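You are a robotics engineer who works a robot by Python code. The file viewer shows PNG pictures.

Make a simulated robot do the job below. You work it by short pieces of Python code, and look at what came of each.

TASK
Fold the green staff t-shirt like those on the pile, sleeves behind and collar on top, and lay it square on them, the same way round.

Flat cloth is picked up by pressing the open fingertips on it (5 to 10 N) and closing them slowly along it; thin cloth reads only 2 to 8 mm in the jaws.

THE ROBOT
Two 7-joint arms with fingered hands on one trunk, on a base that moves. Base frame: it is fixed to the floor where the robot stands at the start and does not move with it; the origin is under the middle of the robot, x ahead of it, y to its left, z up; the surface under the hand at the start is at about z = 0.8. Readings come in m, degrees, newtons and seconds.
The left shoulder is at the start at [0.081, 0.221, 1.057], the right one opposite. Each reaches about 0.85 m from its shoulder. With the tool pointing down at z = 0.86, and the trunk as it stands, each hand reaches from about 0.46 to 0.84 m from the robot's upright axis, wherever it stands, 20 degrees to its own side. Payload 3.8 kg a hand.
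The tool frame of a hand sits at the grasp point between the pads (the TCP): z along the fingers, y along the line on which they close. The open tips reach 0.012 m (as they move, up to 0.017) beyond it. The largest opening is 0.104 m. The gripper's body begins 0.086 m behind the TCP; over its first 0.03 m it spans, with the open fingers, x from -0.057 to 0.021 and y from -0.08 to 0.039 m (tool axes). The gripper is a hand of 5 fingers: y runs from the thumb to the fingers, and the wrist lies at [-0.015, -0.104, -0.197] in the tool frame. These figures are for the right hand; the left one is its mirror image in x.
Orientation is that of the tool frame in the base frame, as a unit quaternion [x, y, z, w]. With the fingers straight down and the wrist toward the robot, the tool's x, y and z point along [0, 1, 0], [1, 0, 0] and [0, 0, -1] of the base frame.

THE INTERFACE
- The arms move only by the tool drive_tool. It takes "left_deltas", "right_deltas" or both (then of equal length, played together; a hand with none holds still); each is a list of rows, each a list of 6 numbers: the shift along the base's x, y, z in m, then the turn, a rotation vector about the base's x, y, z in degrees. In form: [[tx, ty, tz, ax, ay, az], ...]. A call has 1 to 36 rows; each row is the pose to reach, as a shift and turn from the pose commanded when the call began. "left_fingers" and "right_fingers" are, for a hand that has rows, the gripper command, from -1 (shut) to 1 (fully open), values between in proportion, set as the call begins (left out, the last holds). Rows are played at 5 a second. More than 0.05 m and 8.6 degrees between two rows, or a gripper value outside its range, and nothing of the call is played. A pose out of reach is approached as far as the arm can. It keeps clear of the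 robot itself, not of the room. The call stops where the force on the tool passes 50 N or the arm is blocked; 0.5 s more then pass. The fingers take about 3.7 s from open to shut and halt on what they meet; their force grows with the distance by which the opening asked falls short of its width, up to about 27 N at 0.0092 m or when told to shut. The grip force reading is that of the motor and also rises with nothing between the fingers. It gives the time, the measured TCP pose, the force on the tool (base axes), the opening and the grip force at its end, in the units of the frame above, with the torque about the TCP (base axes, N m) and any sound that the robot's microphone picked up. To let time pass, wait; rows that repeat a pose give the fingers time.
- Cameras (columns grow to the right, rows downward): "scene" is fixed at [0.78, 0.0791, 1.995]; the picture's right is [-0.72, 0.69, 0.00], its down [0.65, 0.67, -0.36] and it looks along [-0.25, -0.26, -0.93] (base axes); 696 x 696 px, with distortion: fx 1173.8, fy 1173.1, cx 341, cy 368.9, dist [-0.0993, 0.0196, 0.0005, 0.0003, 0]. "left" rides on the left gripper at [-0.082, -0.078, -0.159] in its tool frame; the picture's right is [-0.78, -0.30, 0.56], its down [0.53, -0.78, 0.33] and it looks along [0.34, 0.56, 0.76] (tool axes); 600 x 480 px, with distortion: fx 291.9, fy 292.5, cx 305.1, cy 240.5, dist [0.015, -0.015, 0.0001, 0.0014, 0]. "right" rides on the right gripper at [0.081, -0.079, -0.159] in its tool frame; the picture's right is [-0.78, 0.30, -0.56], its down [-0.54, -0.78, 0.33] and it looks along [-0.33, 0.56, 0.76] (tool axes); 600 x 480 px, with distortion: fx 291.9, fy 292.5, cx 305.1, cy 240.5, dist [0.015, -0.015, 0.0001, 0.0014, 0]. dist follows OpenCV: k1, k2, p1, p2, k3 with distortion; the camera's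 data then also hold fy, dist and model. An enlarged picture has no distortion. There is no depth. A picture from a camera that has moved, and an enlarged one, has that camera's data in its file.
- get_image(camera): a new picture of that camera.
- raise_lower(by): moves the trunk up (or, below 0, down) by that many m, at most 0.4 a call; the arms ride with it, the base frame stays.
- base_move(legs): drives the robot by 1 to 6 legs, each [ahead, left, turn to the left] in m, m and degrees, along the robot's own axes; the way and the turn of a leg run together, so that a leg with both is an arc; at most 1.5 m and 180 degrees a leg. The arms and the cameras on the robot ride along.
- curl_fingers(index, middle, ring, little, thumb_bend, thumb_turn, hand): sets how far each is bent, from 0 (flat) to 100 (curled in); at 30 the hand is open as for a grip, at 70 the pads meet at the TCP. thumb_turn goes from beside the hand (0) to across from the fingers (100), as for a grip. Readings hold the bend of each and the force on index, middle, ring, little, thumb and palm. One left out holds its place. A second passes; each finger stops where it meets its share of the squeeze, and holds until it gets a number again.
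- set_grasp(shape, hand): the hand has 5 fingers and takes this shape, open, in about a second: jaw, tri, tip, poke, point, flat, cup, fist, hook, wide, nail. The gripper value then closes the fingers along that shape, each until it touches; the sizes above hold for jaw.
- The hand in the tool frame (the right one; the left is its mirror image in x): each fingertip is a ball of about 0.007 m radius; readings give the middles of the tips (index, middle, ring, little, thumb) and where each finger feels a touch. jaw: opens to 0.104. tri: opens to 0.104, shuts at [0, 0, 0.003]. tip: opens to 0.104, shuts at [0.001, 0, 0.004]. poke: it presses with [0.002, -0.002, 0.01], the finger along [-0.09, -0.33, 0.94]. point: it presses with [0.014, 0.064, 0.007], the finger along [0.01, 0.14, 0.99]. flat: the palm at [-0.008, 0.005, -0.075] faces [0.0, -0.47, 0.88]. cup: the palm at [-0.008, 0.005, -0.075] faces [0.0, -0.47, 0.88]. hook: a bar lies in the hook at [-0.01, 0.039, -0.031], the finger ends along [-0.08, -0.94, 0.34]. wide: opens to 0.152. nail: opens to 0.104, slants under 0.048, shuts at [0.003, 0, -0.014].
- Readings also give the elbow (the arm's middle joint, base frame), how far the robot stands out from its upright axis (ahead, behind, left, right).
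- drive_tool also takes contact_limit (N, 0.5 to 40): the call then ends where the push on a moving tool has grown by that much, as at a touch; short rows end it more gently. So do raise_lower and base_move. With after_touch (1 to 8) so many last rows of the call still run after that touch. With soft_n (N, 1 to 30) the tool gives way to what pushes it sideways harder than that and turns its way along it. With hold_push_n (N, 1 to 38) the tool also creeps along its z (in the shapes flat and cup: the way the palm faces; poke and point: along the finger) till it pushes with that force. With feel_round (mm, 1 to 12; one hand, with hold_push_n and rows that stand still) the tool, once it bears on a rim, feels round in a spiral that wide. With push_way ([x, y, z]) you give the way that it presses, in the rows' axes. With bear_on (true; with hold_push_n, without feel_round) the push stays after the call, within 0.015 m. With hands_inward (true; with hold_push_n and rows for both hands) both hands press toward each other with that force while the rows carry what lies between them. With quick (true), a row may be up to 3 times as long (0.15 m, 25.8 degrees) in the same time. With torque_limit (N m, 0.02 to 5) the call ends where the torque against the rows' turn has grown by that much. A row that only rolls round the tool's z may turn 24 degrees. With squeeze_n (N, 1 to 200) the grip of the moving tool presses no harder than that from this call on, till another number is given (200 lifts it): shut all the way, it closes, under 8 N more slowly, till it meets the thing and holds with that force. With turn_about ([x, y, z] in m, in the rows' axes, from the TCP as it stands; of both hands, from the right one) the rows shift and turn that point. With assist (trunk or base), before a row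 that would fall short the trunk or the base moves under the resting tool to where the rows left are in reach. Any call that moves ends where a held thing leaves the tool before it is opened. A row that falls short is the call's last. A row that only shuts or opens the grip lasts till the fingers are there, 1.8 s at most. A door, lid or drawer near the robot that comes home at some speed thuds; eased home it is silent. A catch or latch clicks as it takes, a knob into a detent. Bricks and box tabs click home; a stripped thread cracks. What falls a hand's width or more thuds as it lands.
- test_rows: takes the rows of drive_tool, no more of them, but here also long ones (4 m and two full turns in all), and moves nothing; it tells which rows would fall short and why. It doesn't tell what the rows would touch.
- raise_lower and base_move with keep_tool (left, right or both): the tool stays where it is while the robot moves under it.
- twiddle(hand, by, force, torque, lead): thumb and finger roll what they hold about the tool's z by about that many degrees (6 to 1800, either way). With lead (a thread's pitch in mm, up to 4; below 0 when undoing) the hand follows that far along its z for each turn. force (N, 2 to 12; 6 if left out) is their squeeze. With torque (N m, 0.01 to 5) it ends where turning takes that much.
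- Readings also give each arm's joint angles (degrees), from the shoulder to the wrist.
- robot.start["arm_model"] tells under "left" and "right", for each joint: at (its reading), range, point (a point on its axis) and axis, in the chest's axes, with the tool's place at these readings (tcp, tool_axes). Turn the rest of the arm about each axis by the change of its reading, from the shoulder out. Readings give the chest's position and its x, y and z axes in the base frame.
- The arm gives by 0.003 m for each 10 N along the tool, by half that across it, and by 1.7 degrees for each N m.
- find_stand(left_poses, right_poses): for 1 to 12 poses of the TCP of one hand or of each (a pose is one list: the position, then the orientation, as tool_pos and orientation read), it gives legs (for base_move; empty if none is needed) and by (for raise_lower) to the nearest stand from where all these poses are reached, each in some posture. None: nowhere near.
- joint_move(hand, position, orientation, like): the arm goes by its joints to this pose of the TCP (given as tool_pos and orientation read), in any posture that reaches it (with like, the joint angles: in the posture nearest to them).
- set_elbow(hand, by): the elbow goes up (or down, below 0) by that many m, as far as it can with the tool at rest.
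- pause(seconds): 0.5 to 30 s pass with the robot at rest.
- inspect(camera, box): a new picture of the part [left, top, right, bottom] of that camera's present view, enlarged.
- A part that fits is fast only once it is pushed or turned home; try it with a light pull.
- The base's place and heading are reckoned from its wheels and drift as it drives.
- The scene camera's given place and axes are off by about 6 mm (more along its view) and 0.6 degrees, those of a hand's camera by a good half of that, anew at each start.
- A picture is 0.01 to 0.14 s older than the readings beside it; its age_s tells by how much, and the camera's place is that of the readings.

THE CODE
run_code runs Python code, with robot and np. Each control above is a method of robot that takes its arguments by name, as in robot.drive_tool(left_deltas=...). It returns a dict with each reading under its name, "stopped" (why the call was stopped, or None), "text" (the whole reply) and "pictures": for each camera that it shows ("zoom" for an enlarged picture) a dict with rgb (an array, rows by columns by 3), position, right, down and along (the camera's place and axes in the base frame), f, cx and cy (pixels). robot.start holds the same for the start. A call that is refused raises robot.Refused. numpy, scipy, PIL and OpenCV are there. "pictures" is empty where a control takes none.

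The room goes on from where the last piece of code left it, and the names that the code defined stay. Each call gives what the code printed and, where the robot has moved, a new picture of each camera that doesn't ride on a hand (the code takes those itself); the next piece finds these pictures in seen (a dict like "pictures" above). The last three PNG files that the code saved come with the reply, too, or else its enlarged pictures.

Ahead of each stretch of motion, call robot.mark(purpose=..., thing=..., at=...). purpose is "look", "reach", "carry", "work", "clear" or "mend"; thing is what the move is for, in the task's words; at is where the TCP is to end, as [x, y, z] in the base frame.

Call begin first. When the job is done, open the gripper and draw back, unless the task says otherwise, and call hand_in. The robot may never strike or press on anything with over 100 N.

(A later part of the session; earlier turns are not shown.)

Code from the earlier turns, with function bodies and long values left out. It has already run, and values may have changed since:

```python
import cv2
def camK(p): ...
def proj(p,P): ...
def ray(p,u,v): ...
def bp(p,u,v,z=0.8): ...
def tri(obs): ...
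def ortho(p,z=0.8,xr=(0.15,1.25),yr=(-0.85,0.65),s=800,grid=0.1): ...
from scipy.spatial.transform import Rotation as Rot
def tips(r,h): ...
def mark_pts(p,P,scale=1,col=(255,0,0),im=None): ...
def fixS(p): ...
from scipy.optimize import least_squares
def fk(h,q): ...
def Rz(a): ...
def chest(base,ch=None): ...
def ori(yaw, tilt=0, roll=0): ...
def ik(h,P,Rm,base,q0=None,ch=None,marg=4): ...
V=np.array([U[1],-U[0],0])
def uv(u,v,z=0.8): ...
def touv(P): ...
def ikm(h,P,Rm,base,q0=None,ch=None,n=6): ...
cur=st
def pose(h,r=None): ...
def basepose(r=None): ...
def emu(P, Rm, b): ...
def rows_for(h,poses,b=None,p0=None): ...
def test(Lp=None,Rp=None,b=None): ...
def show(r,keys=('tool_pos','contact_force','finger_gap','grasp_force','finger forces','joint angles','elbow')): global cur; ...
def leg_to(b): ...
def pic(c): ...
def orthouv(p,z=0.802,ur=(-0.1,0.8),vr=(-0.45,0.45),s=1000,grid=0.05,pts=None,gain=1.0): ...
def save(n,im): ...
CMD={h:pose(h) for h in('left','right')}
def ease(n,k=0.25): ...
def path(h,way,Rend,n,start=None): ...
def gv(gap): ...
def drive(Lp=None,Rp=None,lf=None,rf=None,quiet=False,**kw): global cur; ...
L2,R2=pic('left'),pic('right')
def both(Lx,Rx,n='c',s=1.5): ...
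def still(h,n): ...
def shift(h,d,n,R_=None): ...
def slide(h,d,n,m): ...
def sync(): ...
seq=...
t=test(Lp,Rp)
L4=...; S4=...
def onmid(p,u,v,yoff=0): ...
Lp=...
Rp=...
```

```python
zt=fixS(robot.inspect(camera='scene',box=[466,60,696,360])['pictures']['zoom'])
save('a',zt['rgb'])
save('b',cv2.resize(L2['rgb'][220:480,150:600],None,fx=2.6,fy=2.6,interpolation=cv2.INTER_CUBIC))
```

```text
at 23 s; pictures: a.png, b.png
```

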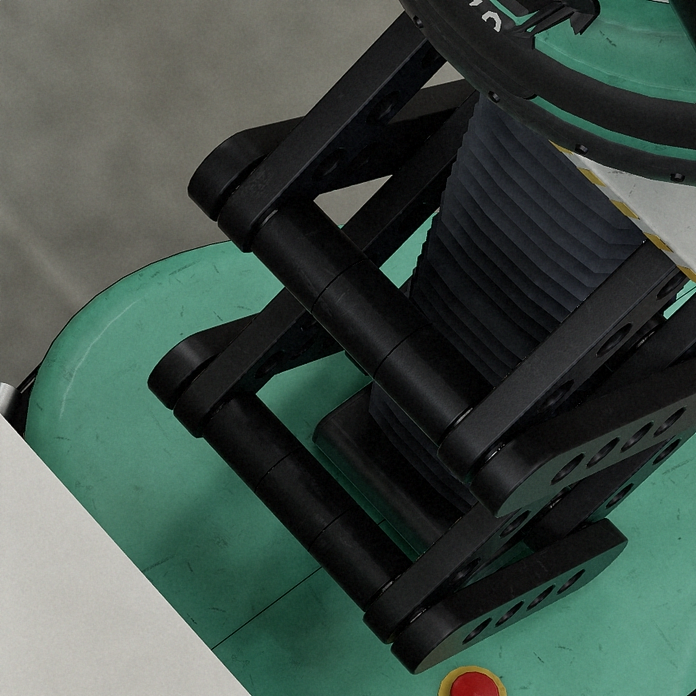

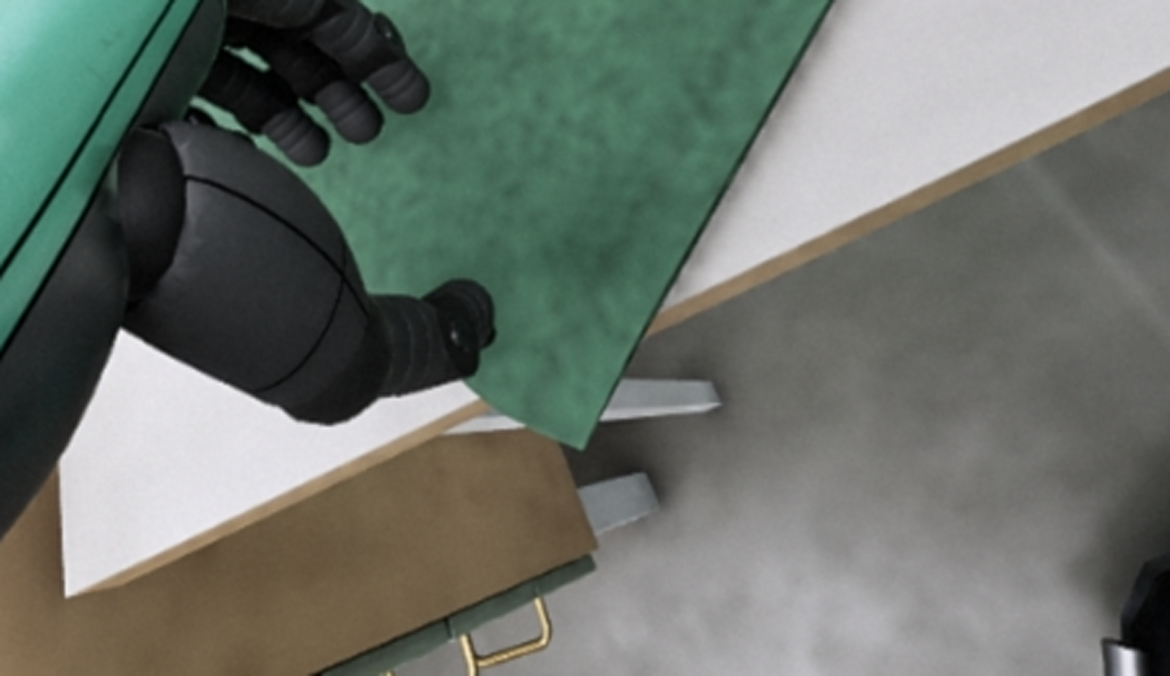

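```python
def sym(p,pr,pl):
    b=basepose(); Rb=Rz(b[2]); o=np.array([b[0],b[1],0])
    f=lambda X: np.r_[proj(p,o+Rb@[X[0],-X[1],X[2]])[0]-pr,proj(p,o+Rb@[X[0],X[1],X[2]])[0]-pl]
    s=least_squares(f,[0.15,0.1,0.6]); return np.round(s.x,3),np.round(s.fun,1)
print('upper outer',sym(zt,(188,190),(495,517)))
print('upper inner',sym(zt,(242,250),(438,452)))
print('lower outer',sym(zt,(148,385),(412,673)))
print('link at box',sym(zt,(430,50),(668,270)))
for px in ((560,148),(690,275),(600,165)): print([np.round(Rz(5.7)@(bp(zt,*px,z)-[-0.0715,-0.2408,0]),3).tolist() for z in (0.75,0.8,0.85)])
print('leg',touv(bp(L2,150+720/2.6,220+403/2.6,0)),'cam',touv(L2['position']),L2['position'])
```

```text
upper outer (array([0.152, 0.131, 0.648]), array([-1.6,  1.6,  1.5, -1.5]))
upper inner (array([0.151, 0.082, 0.647]), array([ 0.7, -0.7, -0.7,  0.6]))
lower outer (array([0.15 , 0.13 , 0.406]), array([-0.6,  0.5,  0.5, -0.5]))
link at box (array([0.01 , 0.093, 0.708]), array([ 3.5, -3.6, -3.4,  3.4]))
[[0.027, 0.013, 0.75], [0.058, 0.029, 0.8], [0.09, 0.045, 0.85]]
[[0.026, 0.112, 0.75], [0.058, 0.124, 0.8], [0.09, 0.136, 0.85]]
[[0.017, 0.034, 0.75], [0.049, 0.049, 0.8], [0.081, 0.064, 0.85]]
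leg [ 0.676 -0.328] cam [ 0.45  -0.394] [ 0.3054 -0.0162  0.9985]
at 23 s; pictures: none, as the robot has not moved
```

```python
def jpath(h,q0,q1,b,n=11):
    c,Rc_=chest(b)
    for t in np.linspace(0,1,n):
        p,R_,pts=fk(h,np.array(q0)*(1-t)+np.array(q1)*t)
        print('  ',round(t,1),np.round(Rc_@p+c,3),'z-axis',np.round((Rc_@R_)[:,2],2),'elbow',np.round(Rc_@pts[3]+c,2))
B2=(0.155,-0.21,-15)
q0=cur['right_joint angles']
for like in ([92,14,-63,50,50,-65,24],[105,20,-100,50,80,-60,24],[115,20,-115,50,90,-60,24]):
    q,e,a,pp=ikm('right',uv(0.035,0.205,0.90),ori(-6),B2,like); print(np.round(q),e); jpath('right',q0,q,B2)
```

```text
[ 95.  16. -62.  55.  52. -71.  25.] 8.705283624398332e-08
   0.0 [ 0.768 -0.534  0.905] z-axis [ 0.  0. -1.] elbow [ 0.36 -0.65  1.15]
   0.1 [ 0.731 -0.731  0.981] z-axis [ 0.08 -0.14 -0.99] elbow [ 0.29 -0.69  1.18]
   0.2 [ 0.64  -0.885  1.019] z-axis [ 0.1  -0.19 -0.98] elbow [ 0.22 -0.71  1.17]
   0.3 [ 0.539 -0.982  0.996] z-axis [ 0.11 -0.14 -0.98] elbow [ 0.16 -0.73  1.13]
   0.4 [ 0.474 -1.019  0.922] z-axis [ 0.12 -0.01 -0.99] elbow [ 0.13 -0.73  1.07]
   0.5 [ 0.472 -1.     0.828] z-axis [ 0.14  0.15 -0.98] elbow [ 0.14 -0.73  1.01]
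   0.6 [ 0.532 -0.936  0.753] z-axis [ 0.12  0.3  -0.94] elbow [ 0.18 -0.72  0.96]
   0.7 [ 0.628 -0.839  0.724] z-axis [ 0.07  0.4  -0.92] elbow [ 0.24 -0.7   0.93]
   0.8 [ 0.728 -0.723  0.747] z-axis [-0.01  0.38 -0.92] elbow [ 0.32 -0.67  0.93]
   0.9 [ 0.809 -0.603  0.811] z-axis [-0.05  0.25 -0.97] elbow [ 0.39 -0.62  0.97]
   1.0 [ 0.857 -0.492  0.9  ] z-axis [ 0.  0. -1.] elbow [ 0.44 -0.57  1.02]
[111.  19. -96.  55.  79. -58.  31.] 1.0852085543413672e-07
   0.0 [ 0.768 -0.534  0.905] z-axis [ 0.  0. -1.] elbow [ 0.36 -0.65  1.15]
   0.1 [ 0.726 -0.735  0.973] z-axis [ 0.07 -0.11 -0.99] elbow [ 0.29 -0.69  1.18]
   0.2 [ 0.631 -0.887  1.002] z-axis [ 0.11 -0.12 -0.99] elbow [ 0.21 -0.71  1.17]
   0.3 [ 0.534 -0.974  0.966] z-axis [ 0.14 -0.03 -0.99] elbow [ 0.16 -0.73  1.13]
   0.4 [ 0.485 -0.995  0.883] z-axis [ 0.19  0.13 -0.97] elbow [ 0.13 -0.73  1.08]
   0.5 [ 0.504 -0.957  0.791] z-axis [ 0.22  0.31 -0.93] elbow [ 0.14 -0.73  1.01]
   0.6 [ 0.577 -0.874  0.731] z-axis [ 0.19  0.46 -0.86] elbow [ 0.19 -0.72  0.97]
   0.7 [ 0.672 -0.766  0.72 ] z-axis [ 0.11  0.54 -0.84] elbow [ 0.26 -0.7   0.95]
   0.8 [ 0.757 -0.653  0.754] z-axis [-0.    0.49 -0.87] elbow [ 0.34 -0.68  0.97]
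   0.9 [ 0.818 -0.557  0.817] z-axis [-0.05  0.31 -0.95] elbow [ 0.4  -0.63  1.02]
   1.0 [ 0.857 -0.492  0.9  ] z-axis [ 0.  0. -1.] elbow [ 0.43 -0.58  1.09]
[ 118.   18. -109.   55.   91.  -53.   32.] 1.0627113331839988e-07
   0.0 [ 0.768 -0.534  0.905] z-axis [ 0.  0. -1.] elbow [ 0.36 -0.65  1.15]
   0.1 [ 0.723 -0.738  0.97 ] z-axis [ 0.07 -0.1  -0.99] elbow [ 0.29 -0.69  1.18]
   0.2 [ 0.625 -0.889  0.993] z-axis [ 0.11 -0.09 -0.99] elbow [ 0.21 -0.71  1.17]
   0.3 [ 0.53  -0.972  0.95 ] z-axis [ 0.16  0.02 -0.99] elbow [ 0.15 -0.73  1.13]
   0.4 [ 0.489 -0.983  0.861] z-axis [ 0.22  0.19 -0.96] elbow [ 0.13 -0.73  1.07]
   0.5 [ 0.517 -0.934  0.77 ] z-axis [ 0.25  0.39 -0.89] elbow [ 0.15 -0.73  1.01]
   0.6 [ 0.597 -0.84   0.717] z-axis [ 0.21  0.54 -0.81] elbow [ 0.2  -0.72  0.97]
   0.7 [ 0.69  -0.725  0.714] z-axis [ 0.11  0.61 -0.79] elbow [ 0.27 -0.7   0.96]
   0.8 [ 0.767 -0.616  0.752] z-axis [-0.01  0.54 -0.84] elbow [ 0.35 -0.67  0.98]
   0.9 [ 0.82  -0.534  0.815] z-axis [-0.07  0.33 -0.94] elbow [ 0.4  -0.63  1.04]
   1.0 [ 0.857 -0.492  0.9  ] z-axis [ 0.  0. -1.] elbow [ 0.43 -0.58  1.11]
at 23 s; pictures: none, as the robot has not moved
```

```python
def rel(P,b=None):
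    b=basepose() if b is None else b
    return Rz(b[2])@np.array(P,float)+np.array([b[0],b[1],0])
Pg,Rg=emu(uv(0.035,0.205,0.90),ori(-6),B2)
for S in ([0.48,-0.36,0.95],[0.45,-0.40,1.03],[0.42,-0.42,0.95],[0.5,-0.45,1.0],[0.40,-0.45,1.1],[0.45,-0.40,0.9]):
    Rp=path('right',[rel(S)],ori(-6),10); Rp+=path('right',[Pg],Rg,12,start=Rp[-1])
    print(S,test(None,Rp)[:200])
```

```text
[0.48, -0.36, 0.95] right hand would fall short: row 20, 21, 22 (row 20: joint 1, 2 at its end (1 is at the shoulder); short by 0.029 m and 1.0 degrees; another posture of the arm reaches the last pose; with assist the r
[0.45, -0.4, 1.03] right hand would fall short: row 20, 21, 22 (row 20: joint 1, 2 at its end (1 is at the shoulder); short by 0.026 m and 0.0 degrees; another posture of the arm reaches the last pose; with assist the r
[0.42, -0.42, 0.95] right hand would fall short: row 20, 21, 22 (row 20: joint 1, 2 at its end (1 is at the shoulder); short by 0.021 m and 0.0 degrees; another posture of the arm reaches the last pose; with assist the r
[0.5, -0.45, 1.0] right hand would fall short: row 20, 21, 22 (row 20: joint 1, 2 at its end (1 is at the shoulder); short by 0.028 m and 1.0 degrees; another posture of the arm reaches the last pose; with assist the r
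[0.4, -0.45, 1.1] right hand would fall short: row 20, 21, 22 (row 20: joint 1, 2 at its end (1 is at the shoulder); short by 0.019 m and 0.0 degrees; another posture of the arm reaches the last pose; with assist the r
[0.45, -0.4, 0.9] right hand would fall short: row 20, 21, 22 (row 20: joint 1, 2 at its end (1 is at the shoulder); short by 0.024 m and 0.0 degrees; another posture of the arm reaches the last pose; with assist the r
at 23 s; pictures: scene
```

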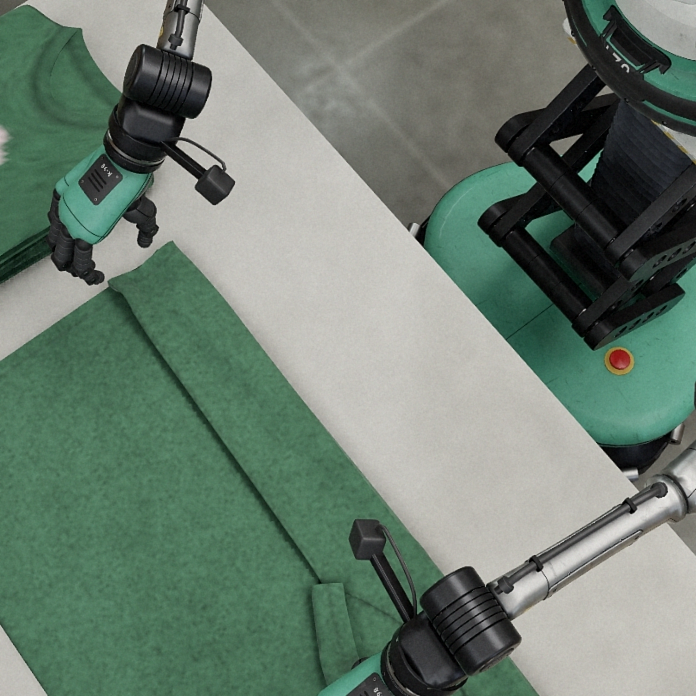

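```python
print(cur['clock'],cur['right_tool_pos'],cur['left_tool_pos'],basepose())
b=basepose()
def track(h,poses,q,b):
    for P,Rm in poses: q,e,a,pp=ik(h,P,Rm,b,q)
    return q,e
def jdev(h,q0,q1,b):
    c,Rc_=chest(b); T=np.array([Rc_@fk(h,np.array(q0)*(1-t)+np.array(q1)*t)[0]+c for t in np.linspace(0,1,21)])
    d=T[-1]-T[0]; s=np.clip((T-T[0])@d/(d@d+1e-9),0,1)
    return round(np.linalg.norm(T-T[0]-np.outer(s,d),axis=1).max(),3),round(T[:,2].min(),3),round(T[:,1].min(),3)
for S in (None,[0.58,-0.22,1.0],[0.52,-0.28,1.0],[0.48,-0.34,1.0]):
    qa=cur['right_joint angles']
    if S is not None: qa,e=track('right',path('right',[rel(S)],ori(-6),6),qa,b)
    for T in ([0.5,-0.3,1.0],[0.55,-0.2,1.0],[0.67,-0.15,1.0]):
        for like in ([40,60,-35,120,50,-80,50],[70,60,-60,110,60,-75,40]):
            qb,e,a,pp=ik('right',rel(T),ori(-6),b,like)
            print(S,np.round(qa),T,np.round(qb),round(e,3),jdev('right',qa,qb,b))
```

```text
22.8 [0.5837, -0.4625, 0.9037] [0.7291, 0.0206, 0.9082] [-0.0715 -0.2408 -5.7   ]
None [-50. 144.  61.  86.  81. -54.  56.] [0.5, -0.3, 1.0] [ 65.  67. -18. 121.  69. -98.  36.] 0.0 (np.float64(0.183), np.float64(0.905), np.float64(-0.771))
None [-50. 144.  61.  86.  81. -54.  56.] [0.5, -0.3, 1.0] [ 85.  78. -43. 121.  76. -88.  40.] 0.0 (np.float64(0.194), np.float64(0.905), np.float64(-0.781))
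None [-50. 144.  61.  86.  81. -54.  56.] [0.55, -0.2, 1.0] [  80.   45.  -35.  114.   54. -106.   43.] 0.0 (np.float64(0.34), np.float64(0.905), np.float64(-0.828))
None [-50. 144.  61.  86.  81. -54.  56.] [0.55, -0.2, 1.0] [ 92.  54. -51. 114.  64. -97.  49.] 0.0 (np.float64(0.333), np.float64(0.905), np.float64(-0.822))
None [-50. 144.  61.  86.  81. -54.  56.] [0.67, -0.15, 1.0] [ 91.  27. -44.  82.  44. -97.  34.] 0.0 (np.float64(0.512), np.float64(0.845), np.float64(-0.928))
None [-50. 144.  61.  86.  81. -54.  56.] [0.67, -0.15, 1.0] [100.  33. -59.  82.  56. -90.  40.] 0.0 (np.float64(0.498), np.float64(0.856), np.float64(-0.917))
[0.58, -0.22, 1.0] [-34. 123.  63. 107.  86. -68.  51.] [0.5, -0.3, 1.0] [ 65.  67. -18. 121.  69. -98.  36.] 0.0 (np.float64(0.119), np.float64(0.988), np.float64(-0.706))
[0.58, -0.22, 1.0] [-34. 123.  63. 107.  86. -68.  51.] [0.5, -0.3, 1.0] [ 85.  78. -43. 121.  76. -88.  40.] 0.0 (np.float64(0.116), np.float64(0.993), np.float64(-0.703))
[0.58, -0.22, 1.0] [-34. 123.  63. 107.  86. -68.  51.] [0.55, -0.2, 1.0] [  80.   45.  -35.  114.   54. -106.   43.] 0.0 (np.float64(0.248), np.float64(0.943), np.float64(-0.744))
[0.58, -0.22, 1.0] [-34. 123.  63. 107.  86. -68.  51.] [0.55, -0.2, 1.0] [ 92.  54. -51. 114.  64. -97.  49.] 0.0 (np.float64(0.232), np.float64(0.955), np.float64(-0.73))
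[0.58, -0.22, 1.0] [-34. 123.  63. 107.  86. -68.  51.] [0.67, -0.15, 1.0] [ 91.  27. -44.  82.  44. -97.  34.] 0.0 (np.float64(0.323), np.float64(0.887), np.float64(-0.825))
[0.58, -0.22, 1.0] [-34. 123.  63. 107.  86. -68.  51.] [0.67, -0.15, 1.0] [100.  33. -59.  82.  56. -90.  40.] 0.0 (np.float64(0.301), np.float64(0.897), np.float64(-0.807))
[0.52, -0.28, 1.0] [-28. 106.  63. 118.  84. -74.  45.] [0.5, -0.3, 1.0] [ 65.  67. -18. 121.  69. -98.  36.] 0.0 (np.float64(0.087), np.float64(0.986), np.float64(-0.672))
[0.52, -0.28, 1.0] [-28. 106.  63. 118.  84. -74.  45.] [0.5, -0.3, 1.0] [ 85.  78. -43. 121.  76. -88.  40.] 0.0 (np.float64(0.072), np.float64(0.991), np.float64(-0.659))
[0.52, -0.28, 1.0] [-28. 106.  63. 118.  84. -74.  45.] [0.55, -0.2, 1.0] [  80.   45.  -35.  114.   54. -106.   43.] 0.0 (np.float64(0.138), np.float64(0.946), np.float64(-0.699))
[0.52, -0.28, 1.0] [-28. 106.  63. 118.  84. -74.  45.] [0.55, -0.2, 1.0] [ 92.  54. -51. 114.  64. -97.  49.] 0.0 (np.float64(0.117), np.float64(0.957), np.float64(-0.68))
[0.52, -0.28, 1.0] [-28. 106.  63. 118.  84. -74.  45.] [0.67, -0.15, 1.0] [ 91.  27. -44.  82.  44. -97.  34.] 0.0 (np.float64(0.204), np.float64(0.895), np.float64(-0.767))
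[0.52, -0.28, 1.0] [-28. 106.  63. 118.  84. -74.  45.] [0.67, -0.15, 1.0] [100.  33. -59.  82.  56. -90.  40.] 0.0 (np.float64(0.181), np.float64(0.906), np.float64(-0.743))
[0.48, -0.34, 1.0] [-26.  91.  66. 122.  84. -80.  34.] [0.5, -0.3, 1.0] [ 65.  67. -18. 121.  69. -98.  36.] 0.0 (np.float64(0.04), np.float64(0.983), np.float64(-0.662))
[0.48, -0.34, 1.0] [-26.  91.  66. 122.  84. -80.  34.] [0.5, -0.3, 1.0] [ 85.  78. -43. 121.  76. -88.  40.] 0.0 (np.float64(0.018), np.float64(0.989), np.float64(-0.643))
[0.48, -0.34, 1.0] [-26.  91.  66. 122.  84. -80.  34.] [0.55, -0.2, 1.0] [  80.   45.  -35.  114.   54. -106.   43.] 0.0 (np.float64(0.07), np.float64(0.944), np.float64(-0.686))
[0.48, -0.34, 1.0] [-26.  91.  66. 122.  84. -80.  34.] [0.55, -0.2, 1.0] [ 92.  54. -51. 114.  64. -97.  49.] 0.0 (np.float64(0.048), np.float64(0.957), np.float64(-0.667))
[0.48, -0.34, 1.0] [-26.  91.  66. 122.  84. -80.  34.] [0.67, -0.15, 1.0] [ 91.  27. -44.  82.  44. -97.  34.] 0.0 (np.float64(0.142), np.float64(0.895), np.float64(-0.741))
[0.48, -0.34, 1.0] [-26.  91.  66. 122.  84. -80.  34.] [0.67, -0.15, 1.0] [100.  33. -59.  82.  56. -90.  40.] 0.0 (np.float64(0.122), np.float64(0.908), np.float64(-0.718))
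at 23 s; pictures: none, as the robot has not moved
```

```python
robot.mark(purpose='reach',thing='far sleeve and far hem corner of the green t-shirt',at=uv(0.035,0.205,0.812).tolist())
T=rel([0.5,-0.3,1.0])
try:
    r=robot.joint_move(hand='right',position=T.tolist(),orientation=Rot.from_matrix(ori(-6)).as_quat().tolist(),like=[65,67,-18,121,69,-98,36])
    show(r); CMD['right']=(T,ori(-6))
    Lp=[(uv(0.53,0.31,0.85),ori(-6)),(uv(0.53,0.31,0.81),ori(-6)),(uv(0.53,0.14,0.93),ori(-6)),(uv(0.53,-0.03,0.83),ori(-6))]
    Rp=[(uv(0.035,0.21,0.85),ori(-6)),(uv(0.035,0.21,0.81),ori(-6)),(uv(0.035,0.14,0.86),ori(-6)),(uv(0.035,0.06,0.82),ori(-6))]
    for bb in (B2,(0.16,-0.21,-16)): print(bb,test(Lp,Rp,bb))
except robot.Refused as e: print('refused',e)
```

```text
t 27.0 stopped None base [-0.0715, -0.2408, -5.7] chest [-0.0293, -0.243, 1.0669]
left {'tool_pos': [0.7291, 0.0205, 0.908], 'contact_force': [-0.2, 0.0, 0.0], 'finger_gap': 0.0458, 'grasp_force': 0.1, 'finger forces': [0.0, 0.0, 0.0, 0.1, 0.0, 0.0], 'joint angles': [104.7, 33.7, -77.7, 40.3, 76.8, -61.5, 6.5], 'elbow': [0.3029, 0.084, 1.0649]}
   uv [0.531 0.024]
right {'tool_pos': [0.3968, -0.5891, 0.9997], 'contact_force': [-0.2, 0.0, 0.0], 'finger_gap': 0.0462, 'grasp_force': 0.1, 'finger forces': [0.1, 0.0, 0.1, 0.0, 0.0, 0.0], 'joint angles': [71.3, 71.8, -27.2, 120.9, 72.1, -93.6, 37.9], 'elbow': [0.059, -0.7491, 1.0221]}
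   uv [-0.11  -0.243]
(0.155, -0.21, -15) every row is in reach
(0.16, -0.21, -16) every row is in reach
at 27 s; pictures: scene
```

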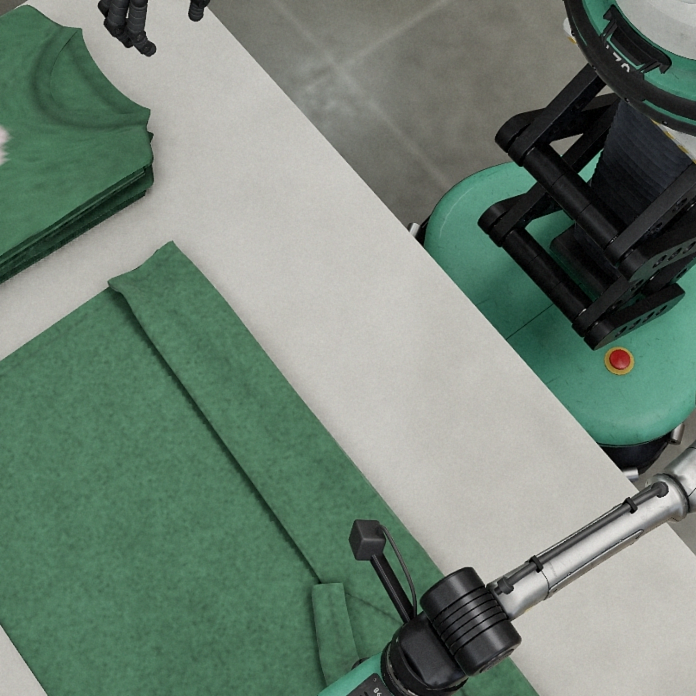

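```python
def leg_to(b):
    b0=basepose(); a=b[2]-b0[2]
    d=Rz(-b0[2]-a/2)@np.array([b[0]-b0[0],b[1]-b0[1],0])
    k=1 if abs(a)<1e-3 else np.radians(a/2)/np.sin(np.radians(a/2))
    return [float(d[0]*k),float(d[1]*k),float(a)]
def resync():
    for h in('left','right'): CMD[h]=pose(h)
r=robot.base_move(legs=[leg_to(B2)]); show(r); resync()
print([l for l in r['text'].split('\n') if not l.startswith(('left_','right_'))])
L5,R5,S5=pic('left'),pic('right'),pic('scene'); both(L5,R5)
save('a',orthouv(L5,z=0.803,ur=(0.1,0.8),vr=(-0.2,0.45),s=1200))
save('b',orthouv(R5,z=0.803,ur=(-0.15,0.55),vr=(-0.2,0.45),s=1200))
```

```text
t 29.4 stopped None base [0.1558, -0.2091, -15.4] chest [0.1978, -0.22, 1.067]
left {'tool_pos': [0.9895, -0.0867, 0.9074], 'contact_force': [0.0, -0.2, 0.0], 'finger_gap': 0.0458, 'grasp_force': 0.0, 'finger forces': [0.1, 0.0, 0.0, 0.0, 0.1, 0.0], 'joint angles': [104.7, 33.9, -77.7, 40.6, 76.7, -61.4, 6.7], 'elbow': [0.5779, 0.0481, 1.0649]}
   uv [0.451 0.294]
right {'tool_pos': [0.5604, -0.6323, 0.9992], 'contact_force': [-0.1, -0.1, 0.0], 'finger_gap': 0.0462, 'grasp_force': 0.1, 'finger forces': [0.1, 0.0, 0.0, 0.0, 0.1, 0.0], 'joint angles': [71.3, 71.9, -27.1, 120.9, 72.2, -93.5, 37.9], 'elbow': [0.2, -0.734, 1.0222]}
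   uv [-0.136 -0.076]
['clock: 29.4', 'trunk travel left (down, up): [-0.146, 0.311]', 'robot x, y, heading: [0.1558, -0.2091, -15.4]', 'stands out: [0.84, 0.35, 0.42, 0.57]', 'chest position: [0.1978, -0.22, 1.067]', 'chest axes: [[0.9334, -0.2566, -0.2509], [0.2649, 0.9643, -0.0007], [0.2421, -0.0658, 0.968]]']
at 29 s; pictures: scene, c.png, a.png, b.png
```

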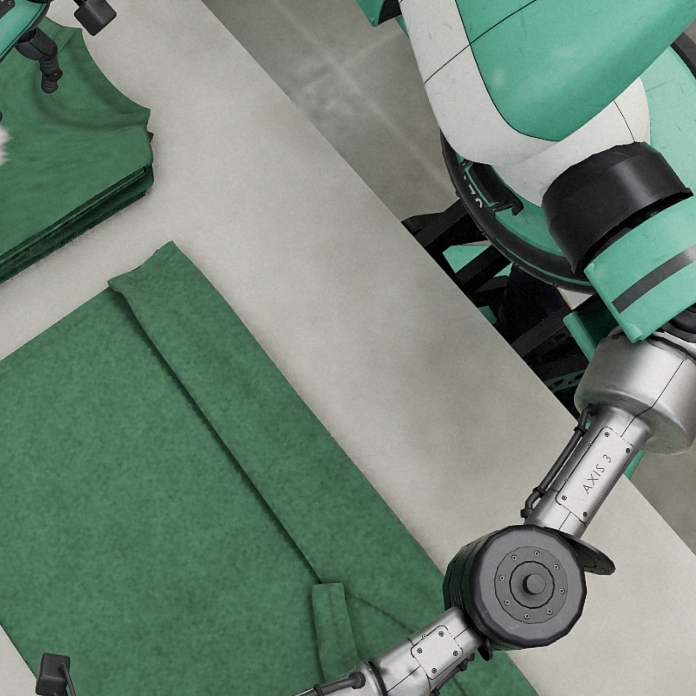

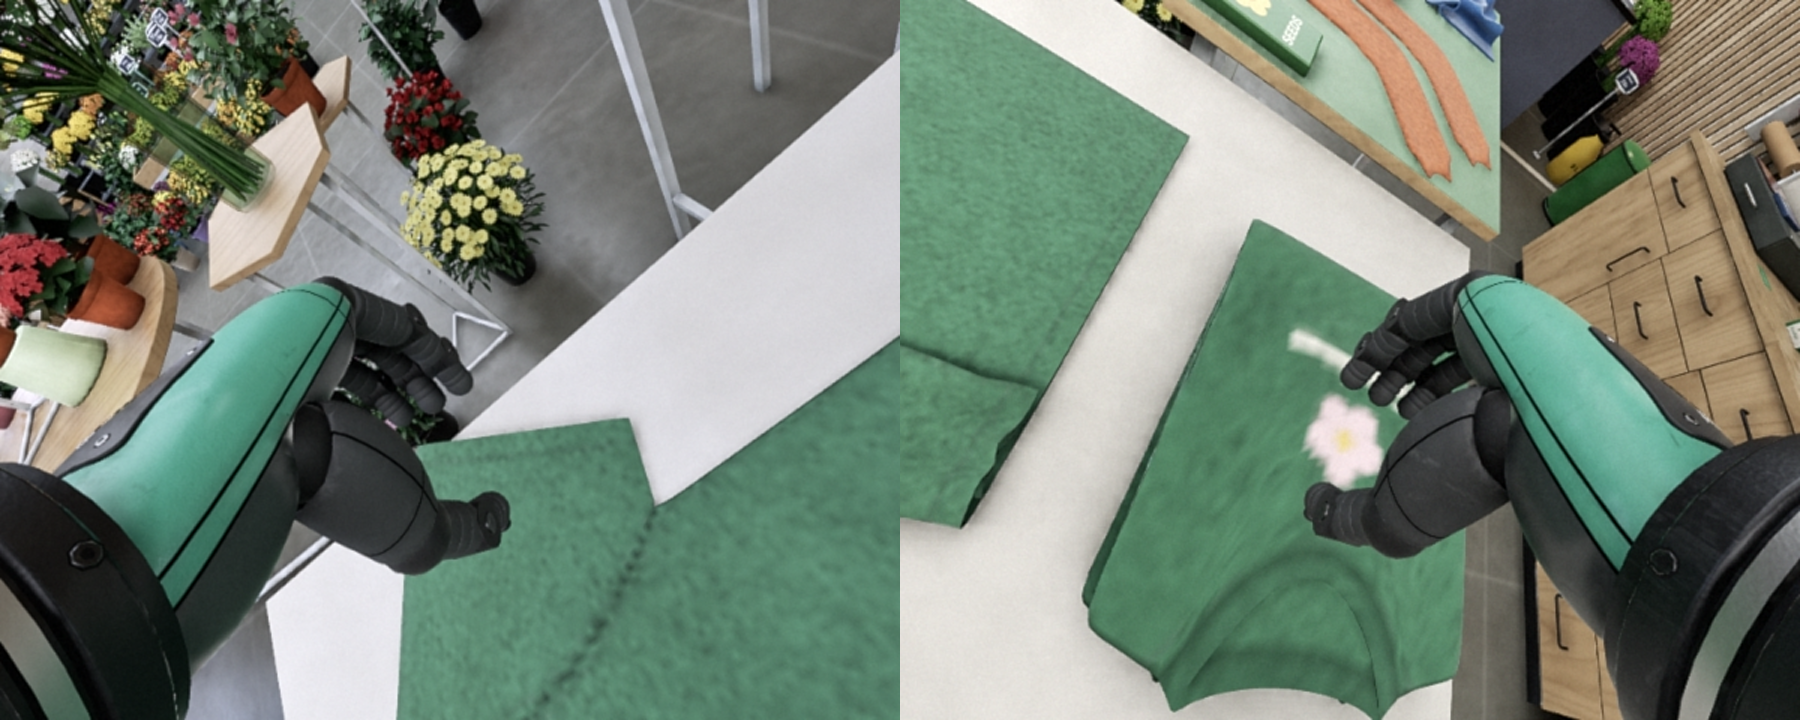

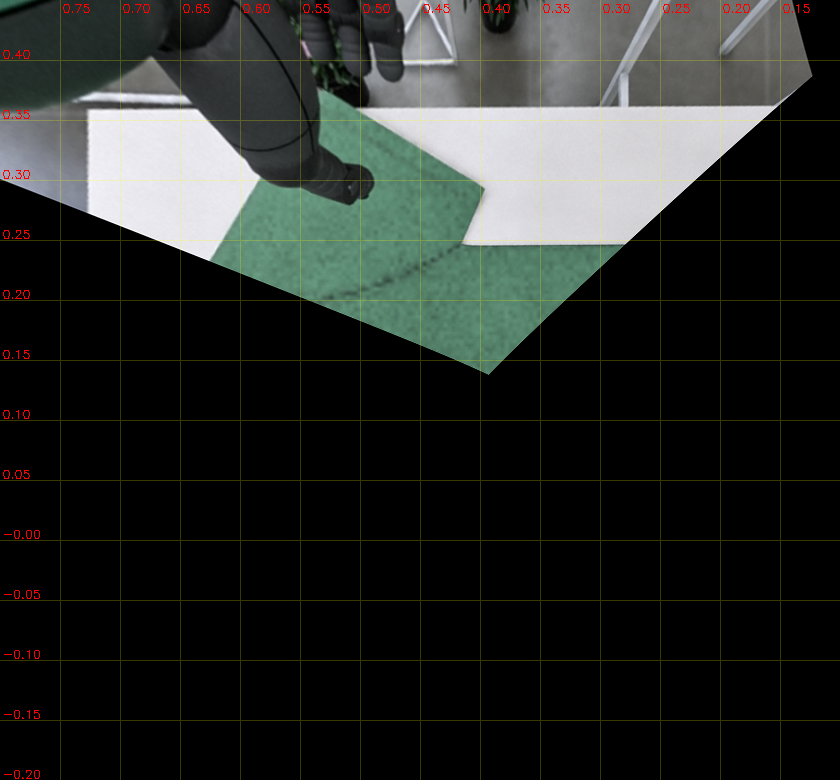

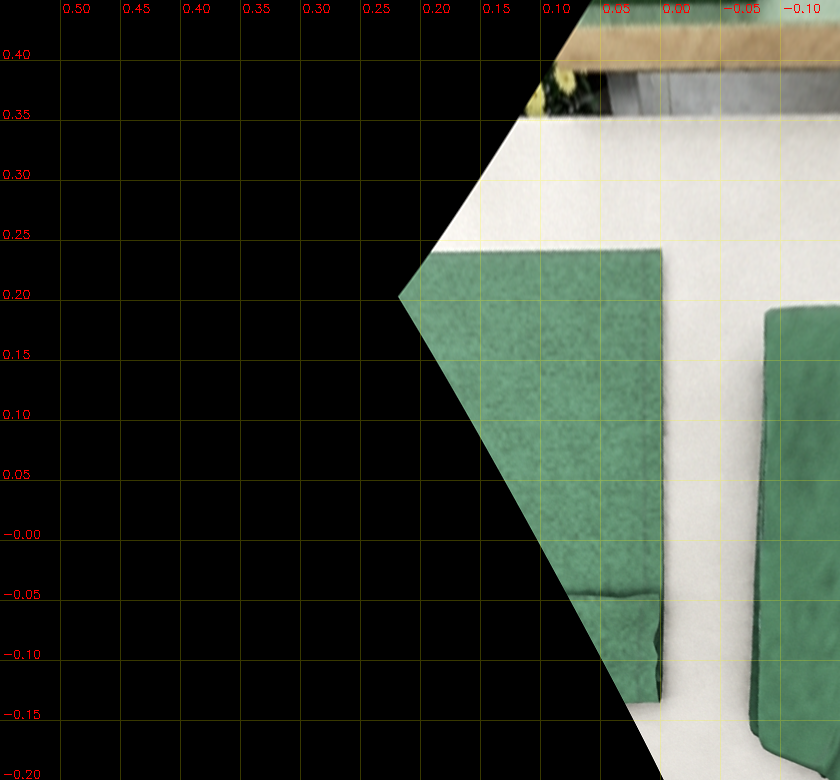

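```python
Lp=path('left',[uv(0.505,0.308,0.87),uv(0.522,0.313,0.822)],ori(-6),14)
Rp=path('right',[uv(0.0,0.14,0.93),uv(0.035,0.207,0.822)],ori(-6),14)
t=test(Lp+[(uv(0.522,0.313,0.808),ori(-6))],Rp+[(uv(0.035,0.207,0.808),ori(-6))]);print(t)
if t.startswith('every'):
    r=drive(Lp,Rp)
    L5,R5=pic('left'),pic('right'); both(L5,R5)
```

```text
every row is in reach
t 33.3 stopped None base [0.1566, -0.2065, -15.1] chest [0.1961, -0.2203, 1.0667]
left {'tool_pos': [1.0145, -0.0185, 0.8232], 'contact_force': [0.0, -0.1, -0.1], 'finger_gap': 0.0458, 'grasp_force': 0.1, 'finger forces': [0.0, 0.0, 0.0, 0.1, 0.1, 0.0], 'joint angles': [98.2, 27.2, -74.7, 19.0, 75.9, -51.5, 0.4], 'elbow': [0.5818, 0.015, 1.035]}
   uv [0.522 0.312]
right {'tool_pos': [0.858, -0.492, 0.8231], 'contact_force': [-0.1, -0.1, -0.1], 'finger_gap': 0.0462, 'grasp_force': 0.0, 'finger forces': [0.0, 0.0, 0.1, 0.1, 0.0, 0.1], 'joint angles': [84.5, 12.9, -54.2, 53.1, 41.7, -66.5, 22.6], 'elbow': [0.432, -0.558, 0.975]}
   uv [0.035 0.206]
  NOTE ["left joints allow a turn about the tool's z of: [0.0, -30.0]", "right joints allow a turn about the tool's z of: [50.0, -40.0]"]
at 33 s; pictures: scene, c.png
```

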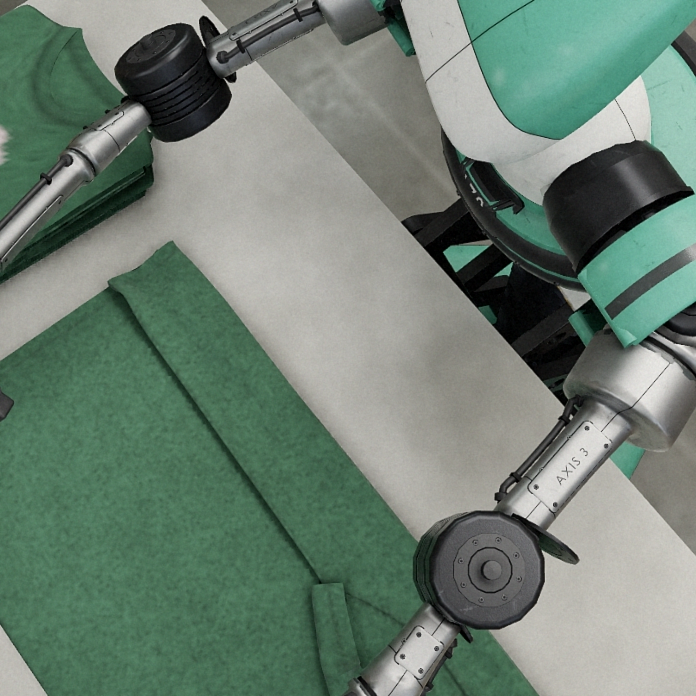

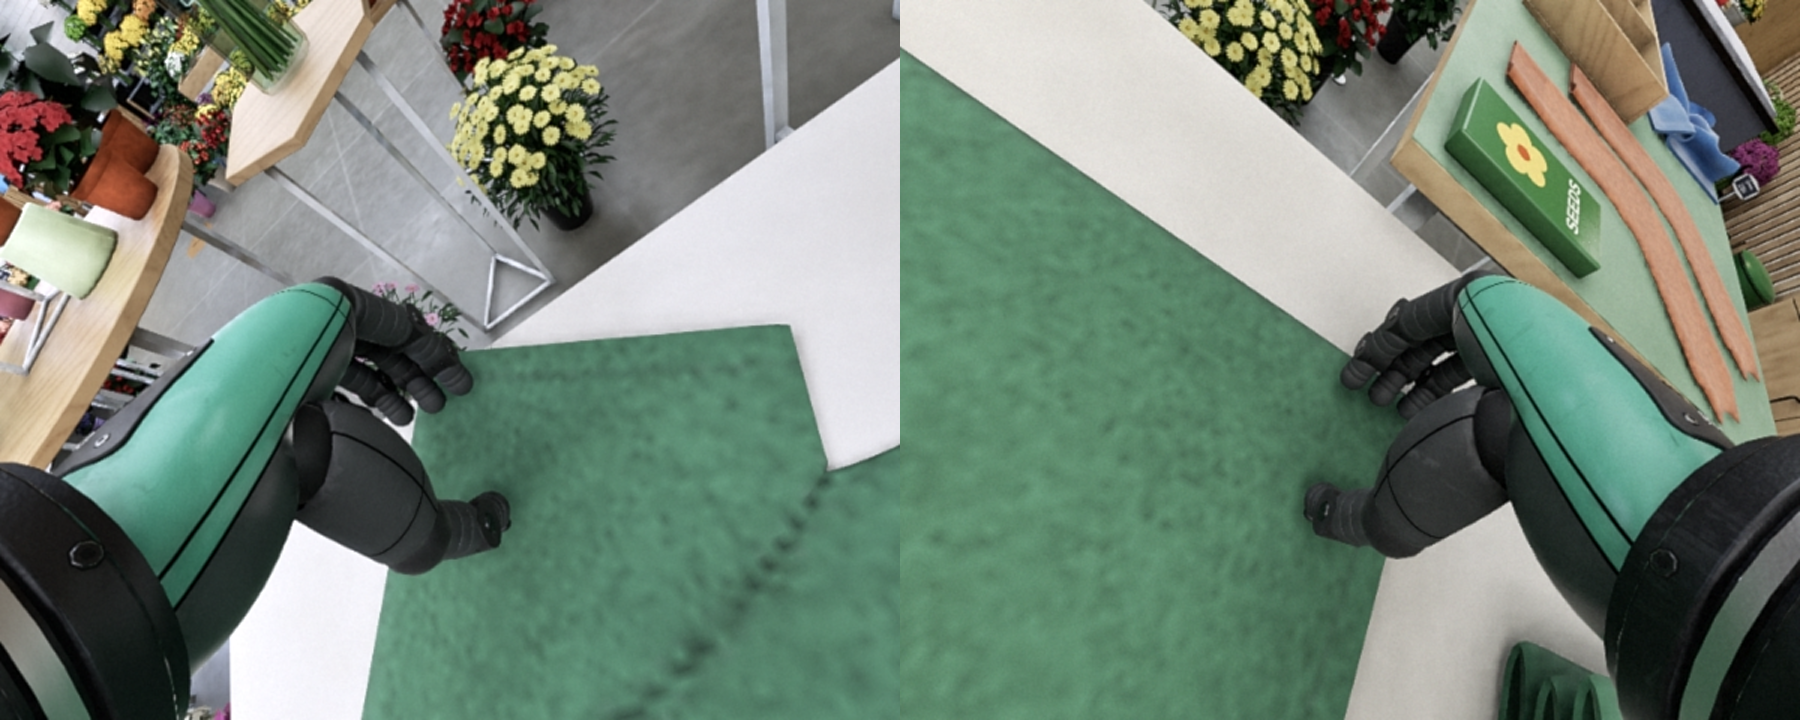

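```python
robot.mark(purpose='work',thing='pinch up the far side of the green t-shirt',at=uv(0.522,0.293,0.812).tolist())
r=drive(still('left',7),still('right',7),hold_push_n=7)
ok=min(r['left_contact_force'][2],r['right_contact_force'][2])>4
if ok:
    for h in('left','right'): CMD[h]=(CMD[h][0],ori(-6))
    r=drive(slide('left',-0.019*V,8,4),slide('right',-0.019*V,8,4),-1,-1,hold_push_n=7)
L5,R5=pic('left'),pic('right'); both(L5,R5)
```

```text
t 35.2 stopped None base [0.1566, -0.2065, -15.1] chest [0.1942, -0.2201, 1.0669]
left {'tool_pos': [1.0132, -0.0189, 0.8119], 'contact_force': [0.2, 0.4, 6.4], 'finger_gap': 0.0464, 'grasp_force': 0.0, 'finger forces': [0.0, 0.0, 0.1, 0.0, 0.0, 0.0], 'joint angles': [97.1, 26.0, -73.9, 16.7, 76.1, -50.0, -0.9], 'elbow': [0.5818, 0.009, 1.03]}
   uv [0.521 0.31 ]
right {'tool_pos': [0.858, -0.4909, 0.8195], 'contact_force': [0.0, -0.7, 6.8], 'finger_gap': 0.0447, 'grasp_force': 0.1, 'finger forces': [0.0, 0.0, 0.0, 0.0, 0.0, 0.1], 'joint angles': [84.1, 12.6, -54.2, 52.6, 41.4, -65.6, 22.6], 'elbow': [0.4319, -0.5558, 0.9731]}
   uv [0.036 0.205]
  NOTE ["left joints allow a turn about the tool's z of: [0.0, -30.0]", "right joints allow a turn about the tool's z of: [50.0, -40.0]"]
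t 37.9 stopped None base [0.1565, -0.2065, -15.1] chest [0.1939, -0.22, 1.0669]
left {'tool_pos': [0.9946, -0.017, 0.8123], 'contact_force': [-0.9, 0.4, 6.5], 'finger_gap': 0.0, 'grasp_force': 27.1, 'finger forces': [0.0, 0.0, 0.0, 0.0, 0.1, 0.0], 'joint angles': [94.4, 38.2, -76.3, 39.7, 71.4, -52.0, 12.6], 'elbow': [0.5688, 0.07, 1.0207]}
   uv [0.521 0.292]
right {'tool_pos': [0.8387, -0.4891, 0.8191], 'contact_force': [-0.9, -0.4, 6.7], 'finger_gap': 0.0, 'grasp_force': 27.2, 'finger forces': [0.1, 0.1, 0.0, 0.0, 0.1, 0.0], 'joint angles': [81.4, 16.5, -54.0, 61.3, 40.6, -68.6, 25.6], 'elbow': [0.419, -0.573, 0.961]}
   uv [0.036 0.186]
  NOTE ["left joints allow a turn about the tool's z of: [20.0, -50.0]", "right joints allow a turn about the tool's z of: [60.0, -50.0]"]
at 38 s; pictures: scene, c.png
```

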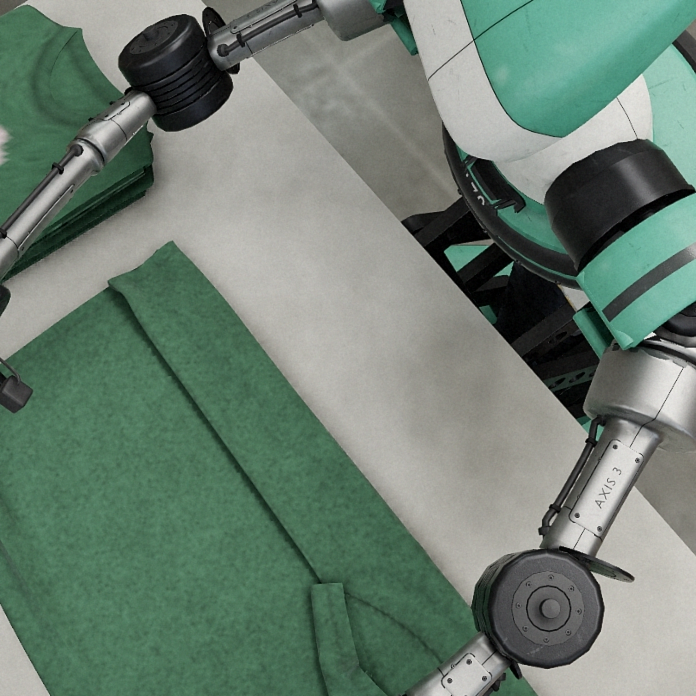

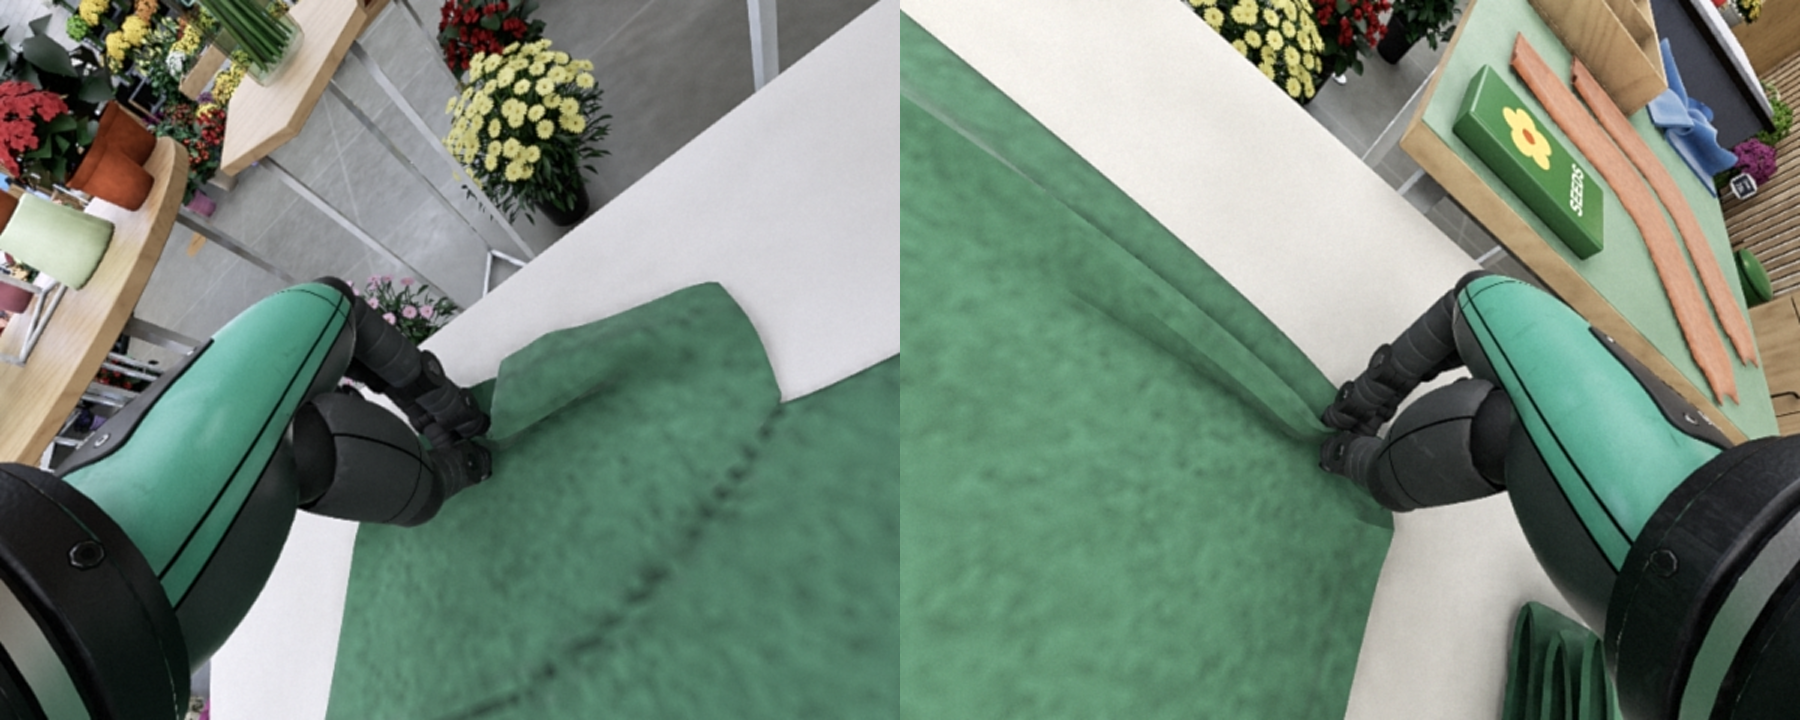

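```python
for h in('left','right'): CMD[h]=(CMD[h][0]-np.array([0,0,0.002]),ori(-6))
robot.mark(purpose='work',thing='fold the far side and sleeve of the green t-shirt onto its back',at=uv(0.521,-0.02,0.84).tolist())
Lp=path('left',[uv(0.521,0.272,0.855),uv(0.521,0.218,0.905),uv(0.521,0.135,0.932),uv(0.521,0.05,0.905),uv(0.521,-0.005,0.852)],ori(-6),20)
Rp=path('right',[uv(0.036,0.181,0.838),uv(0.036,0.162,0.858),uv(0.036,0.135,0.865),uv(0.036,0.11,0.857),uv(0.036,0.094,0.84)],ori(-6),20)
t=test(Lp,Rp);print(t)
if t.startswith('every'):
    r=drive(Lp,Rp)
    L5,R5,S5=pic('left'),pic('right'),pic('scene'); both(L5,R5)
    save('a',orthouv(S5,z=0.808,vr=(-0.25,0.3),s=1200))
    save('b',orthouv(L5,z=0.81,ur=(0.2,0.8),vr=(-0.2,0.3),s=1200))
```

```text
every row is in reach
t 42.4 stopped None base [0.1566, -0.2065, -15.1] chest [0.196, -0.2203, 1.0671]
left {'tool_pos': [0.7003, 0.0143, 0.8485], 'contact_force': [0.1, -0.1, 0.0], 'finger_gap': 0.0, 'grasp_force': 27.1, 'finger forces': [0.0, 0.0, 0.0, 0.0, 0.0, 0.0], 'joint angles': [89.5, 97.9, -78.1, 131.4, 61.2, -60.7, 51.5], 'elbow': [0.3601, 0.268, 1.0661]}
   uv [ 0.522 -0.004]
right {'tool_pos': [0.7481, -0.4794, 0.8362], 'contact_force': [0.0, 0.1, 0.1], 'finger_gap': 0.0, 'grasp_force': 27.0, 'finger forces': [0.0, 0.1, 0.0, 0.0, 0.1, 0.0], 'joint angles': [73.2, 30.9, -52.2, 92.8, 40.4, -80.3, 36.9], 'elbow': [0.366, -0.631, 0.937]}
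   uv [0.036 0.095]
  NOTE ["left joints allow a turn about the tool's z of: [210.0, -120.0]", "right joints allow a turn about the tool's z of: [110.0, -100.0]"]
at 42 s; pictures: scene, c.png, a.png, b.png
```

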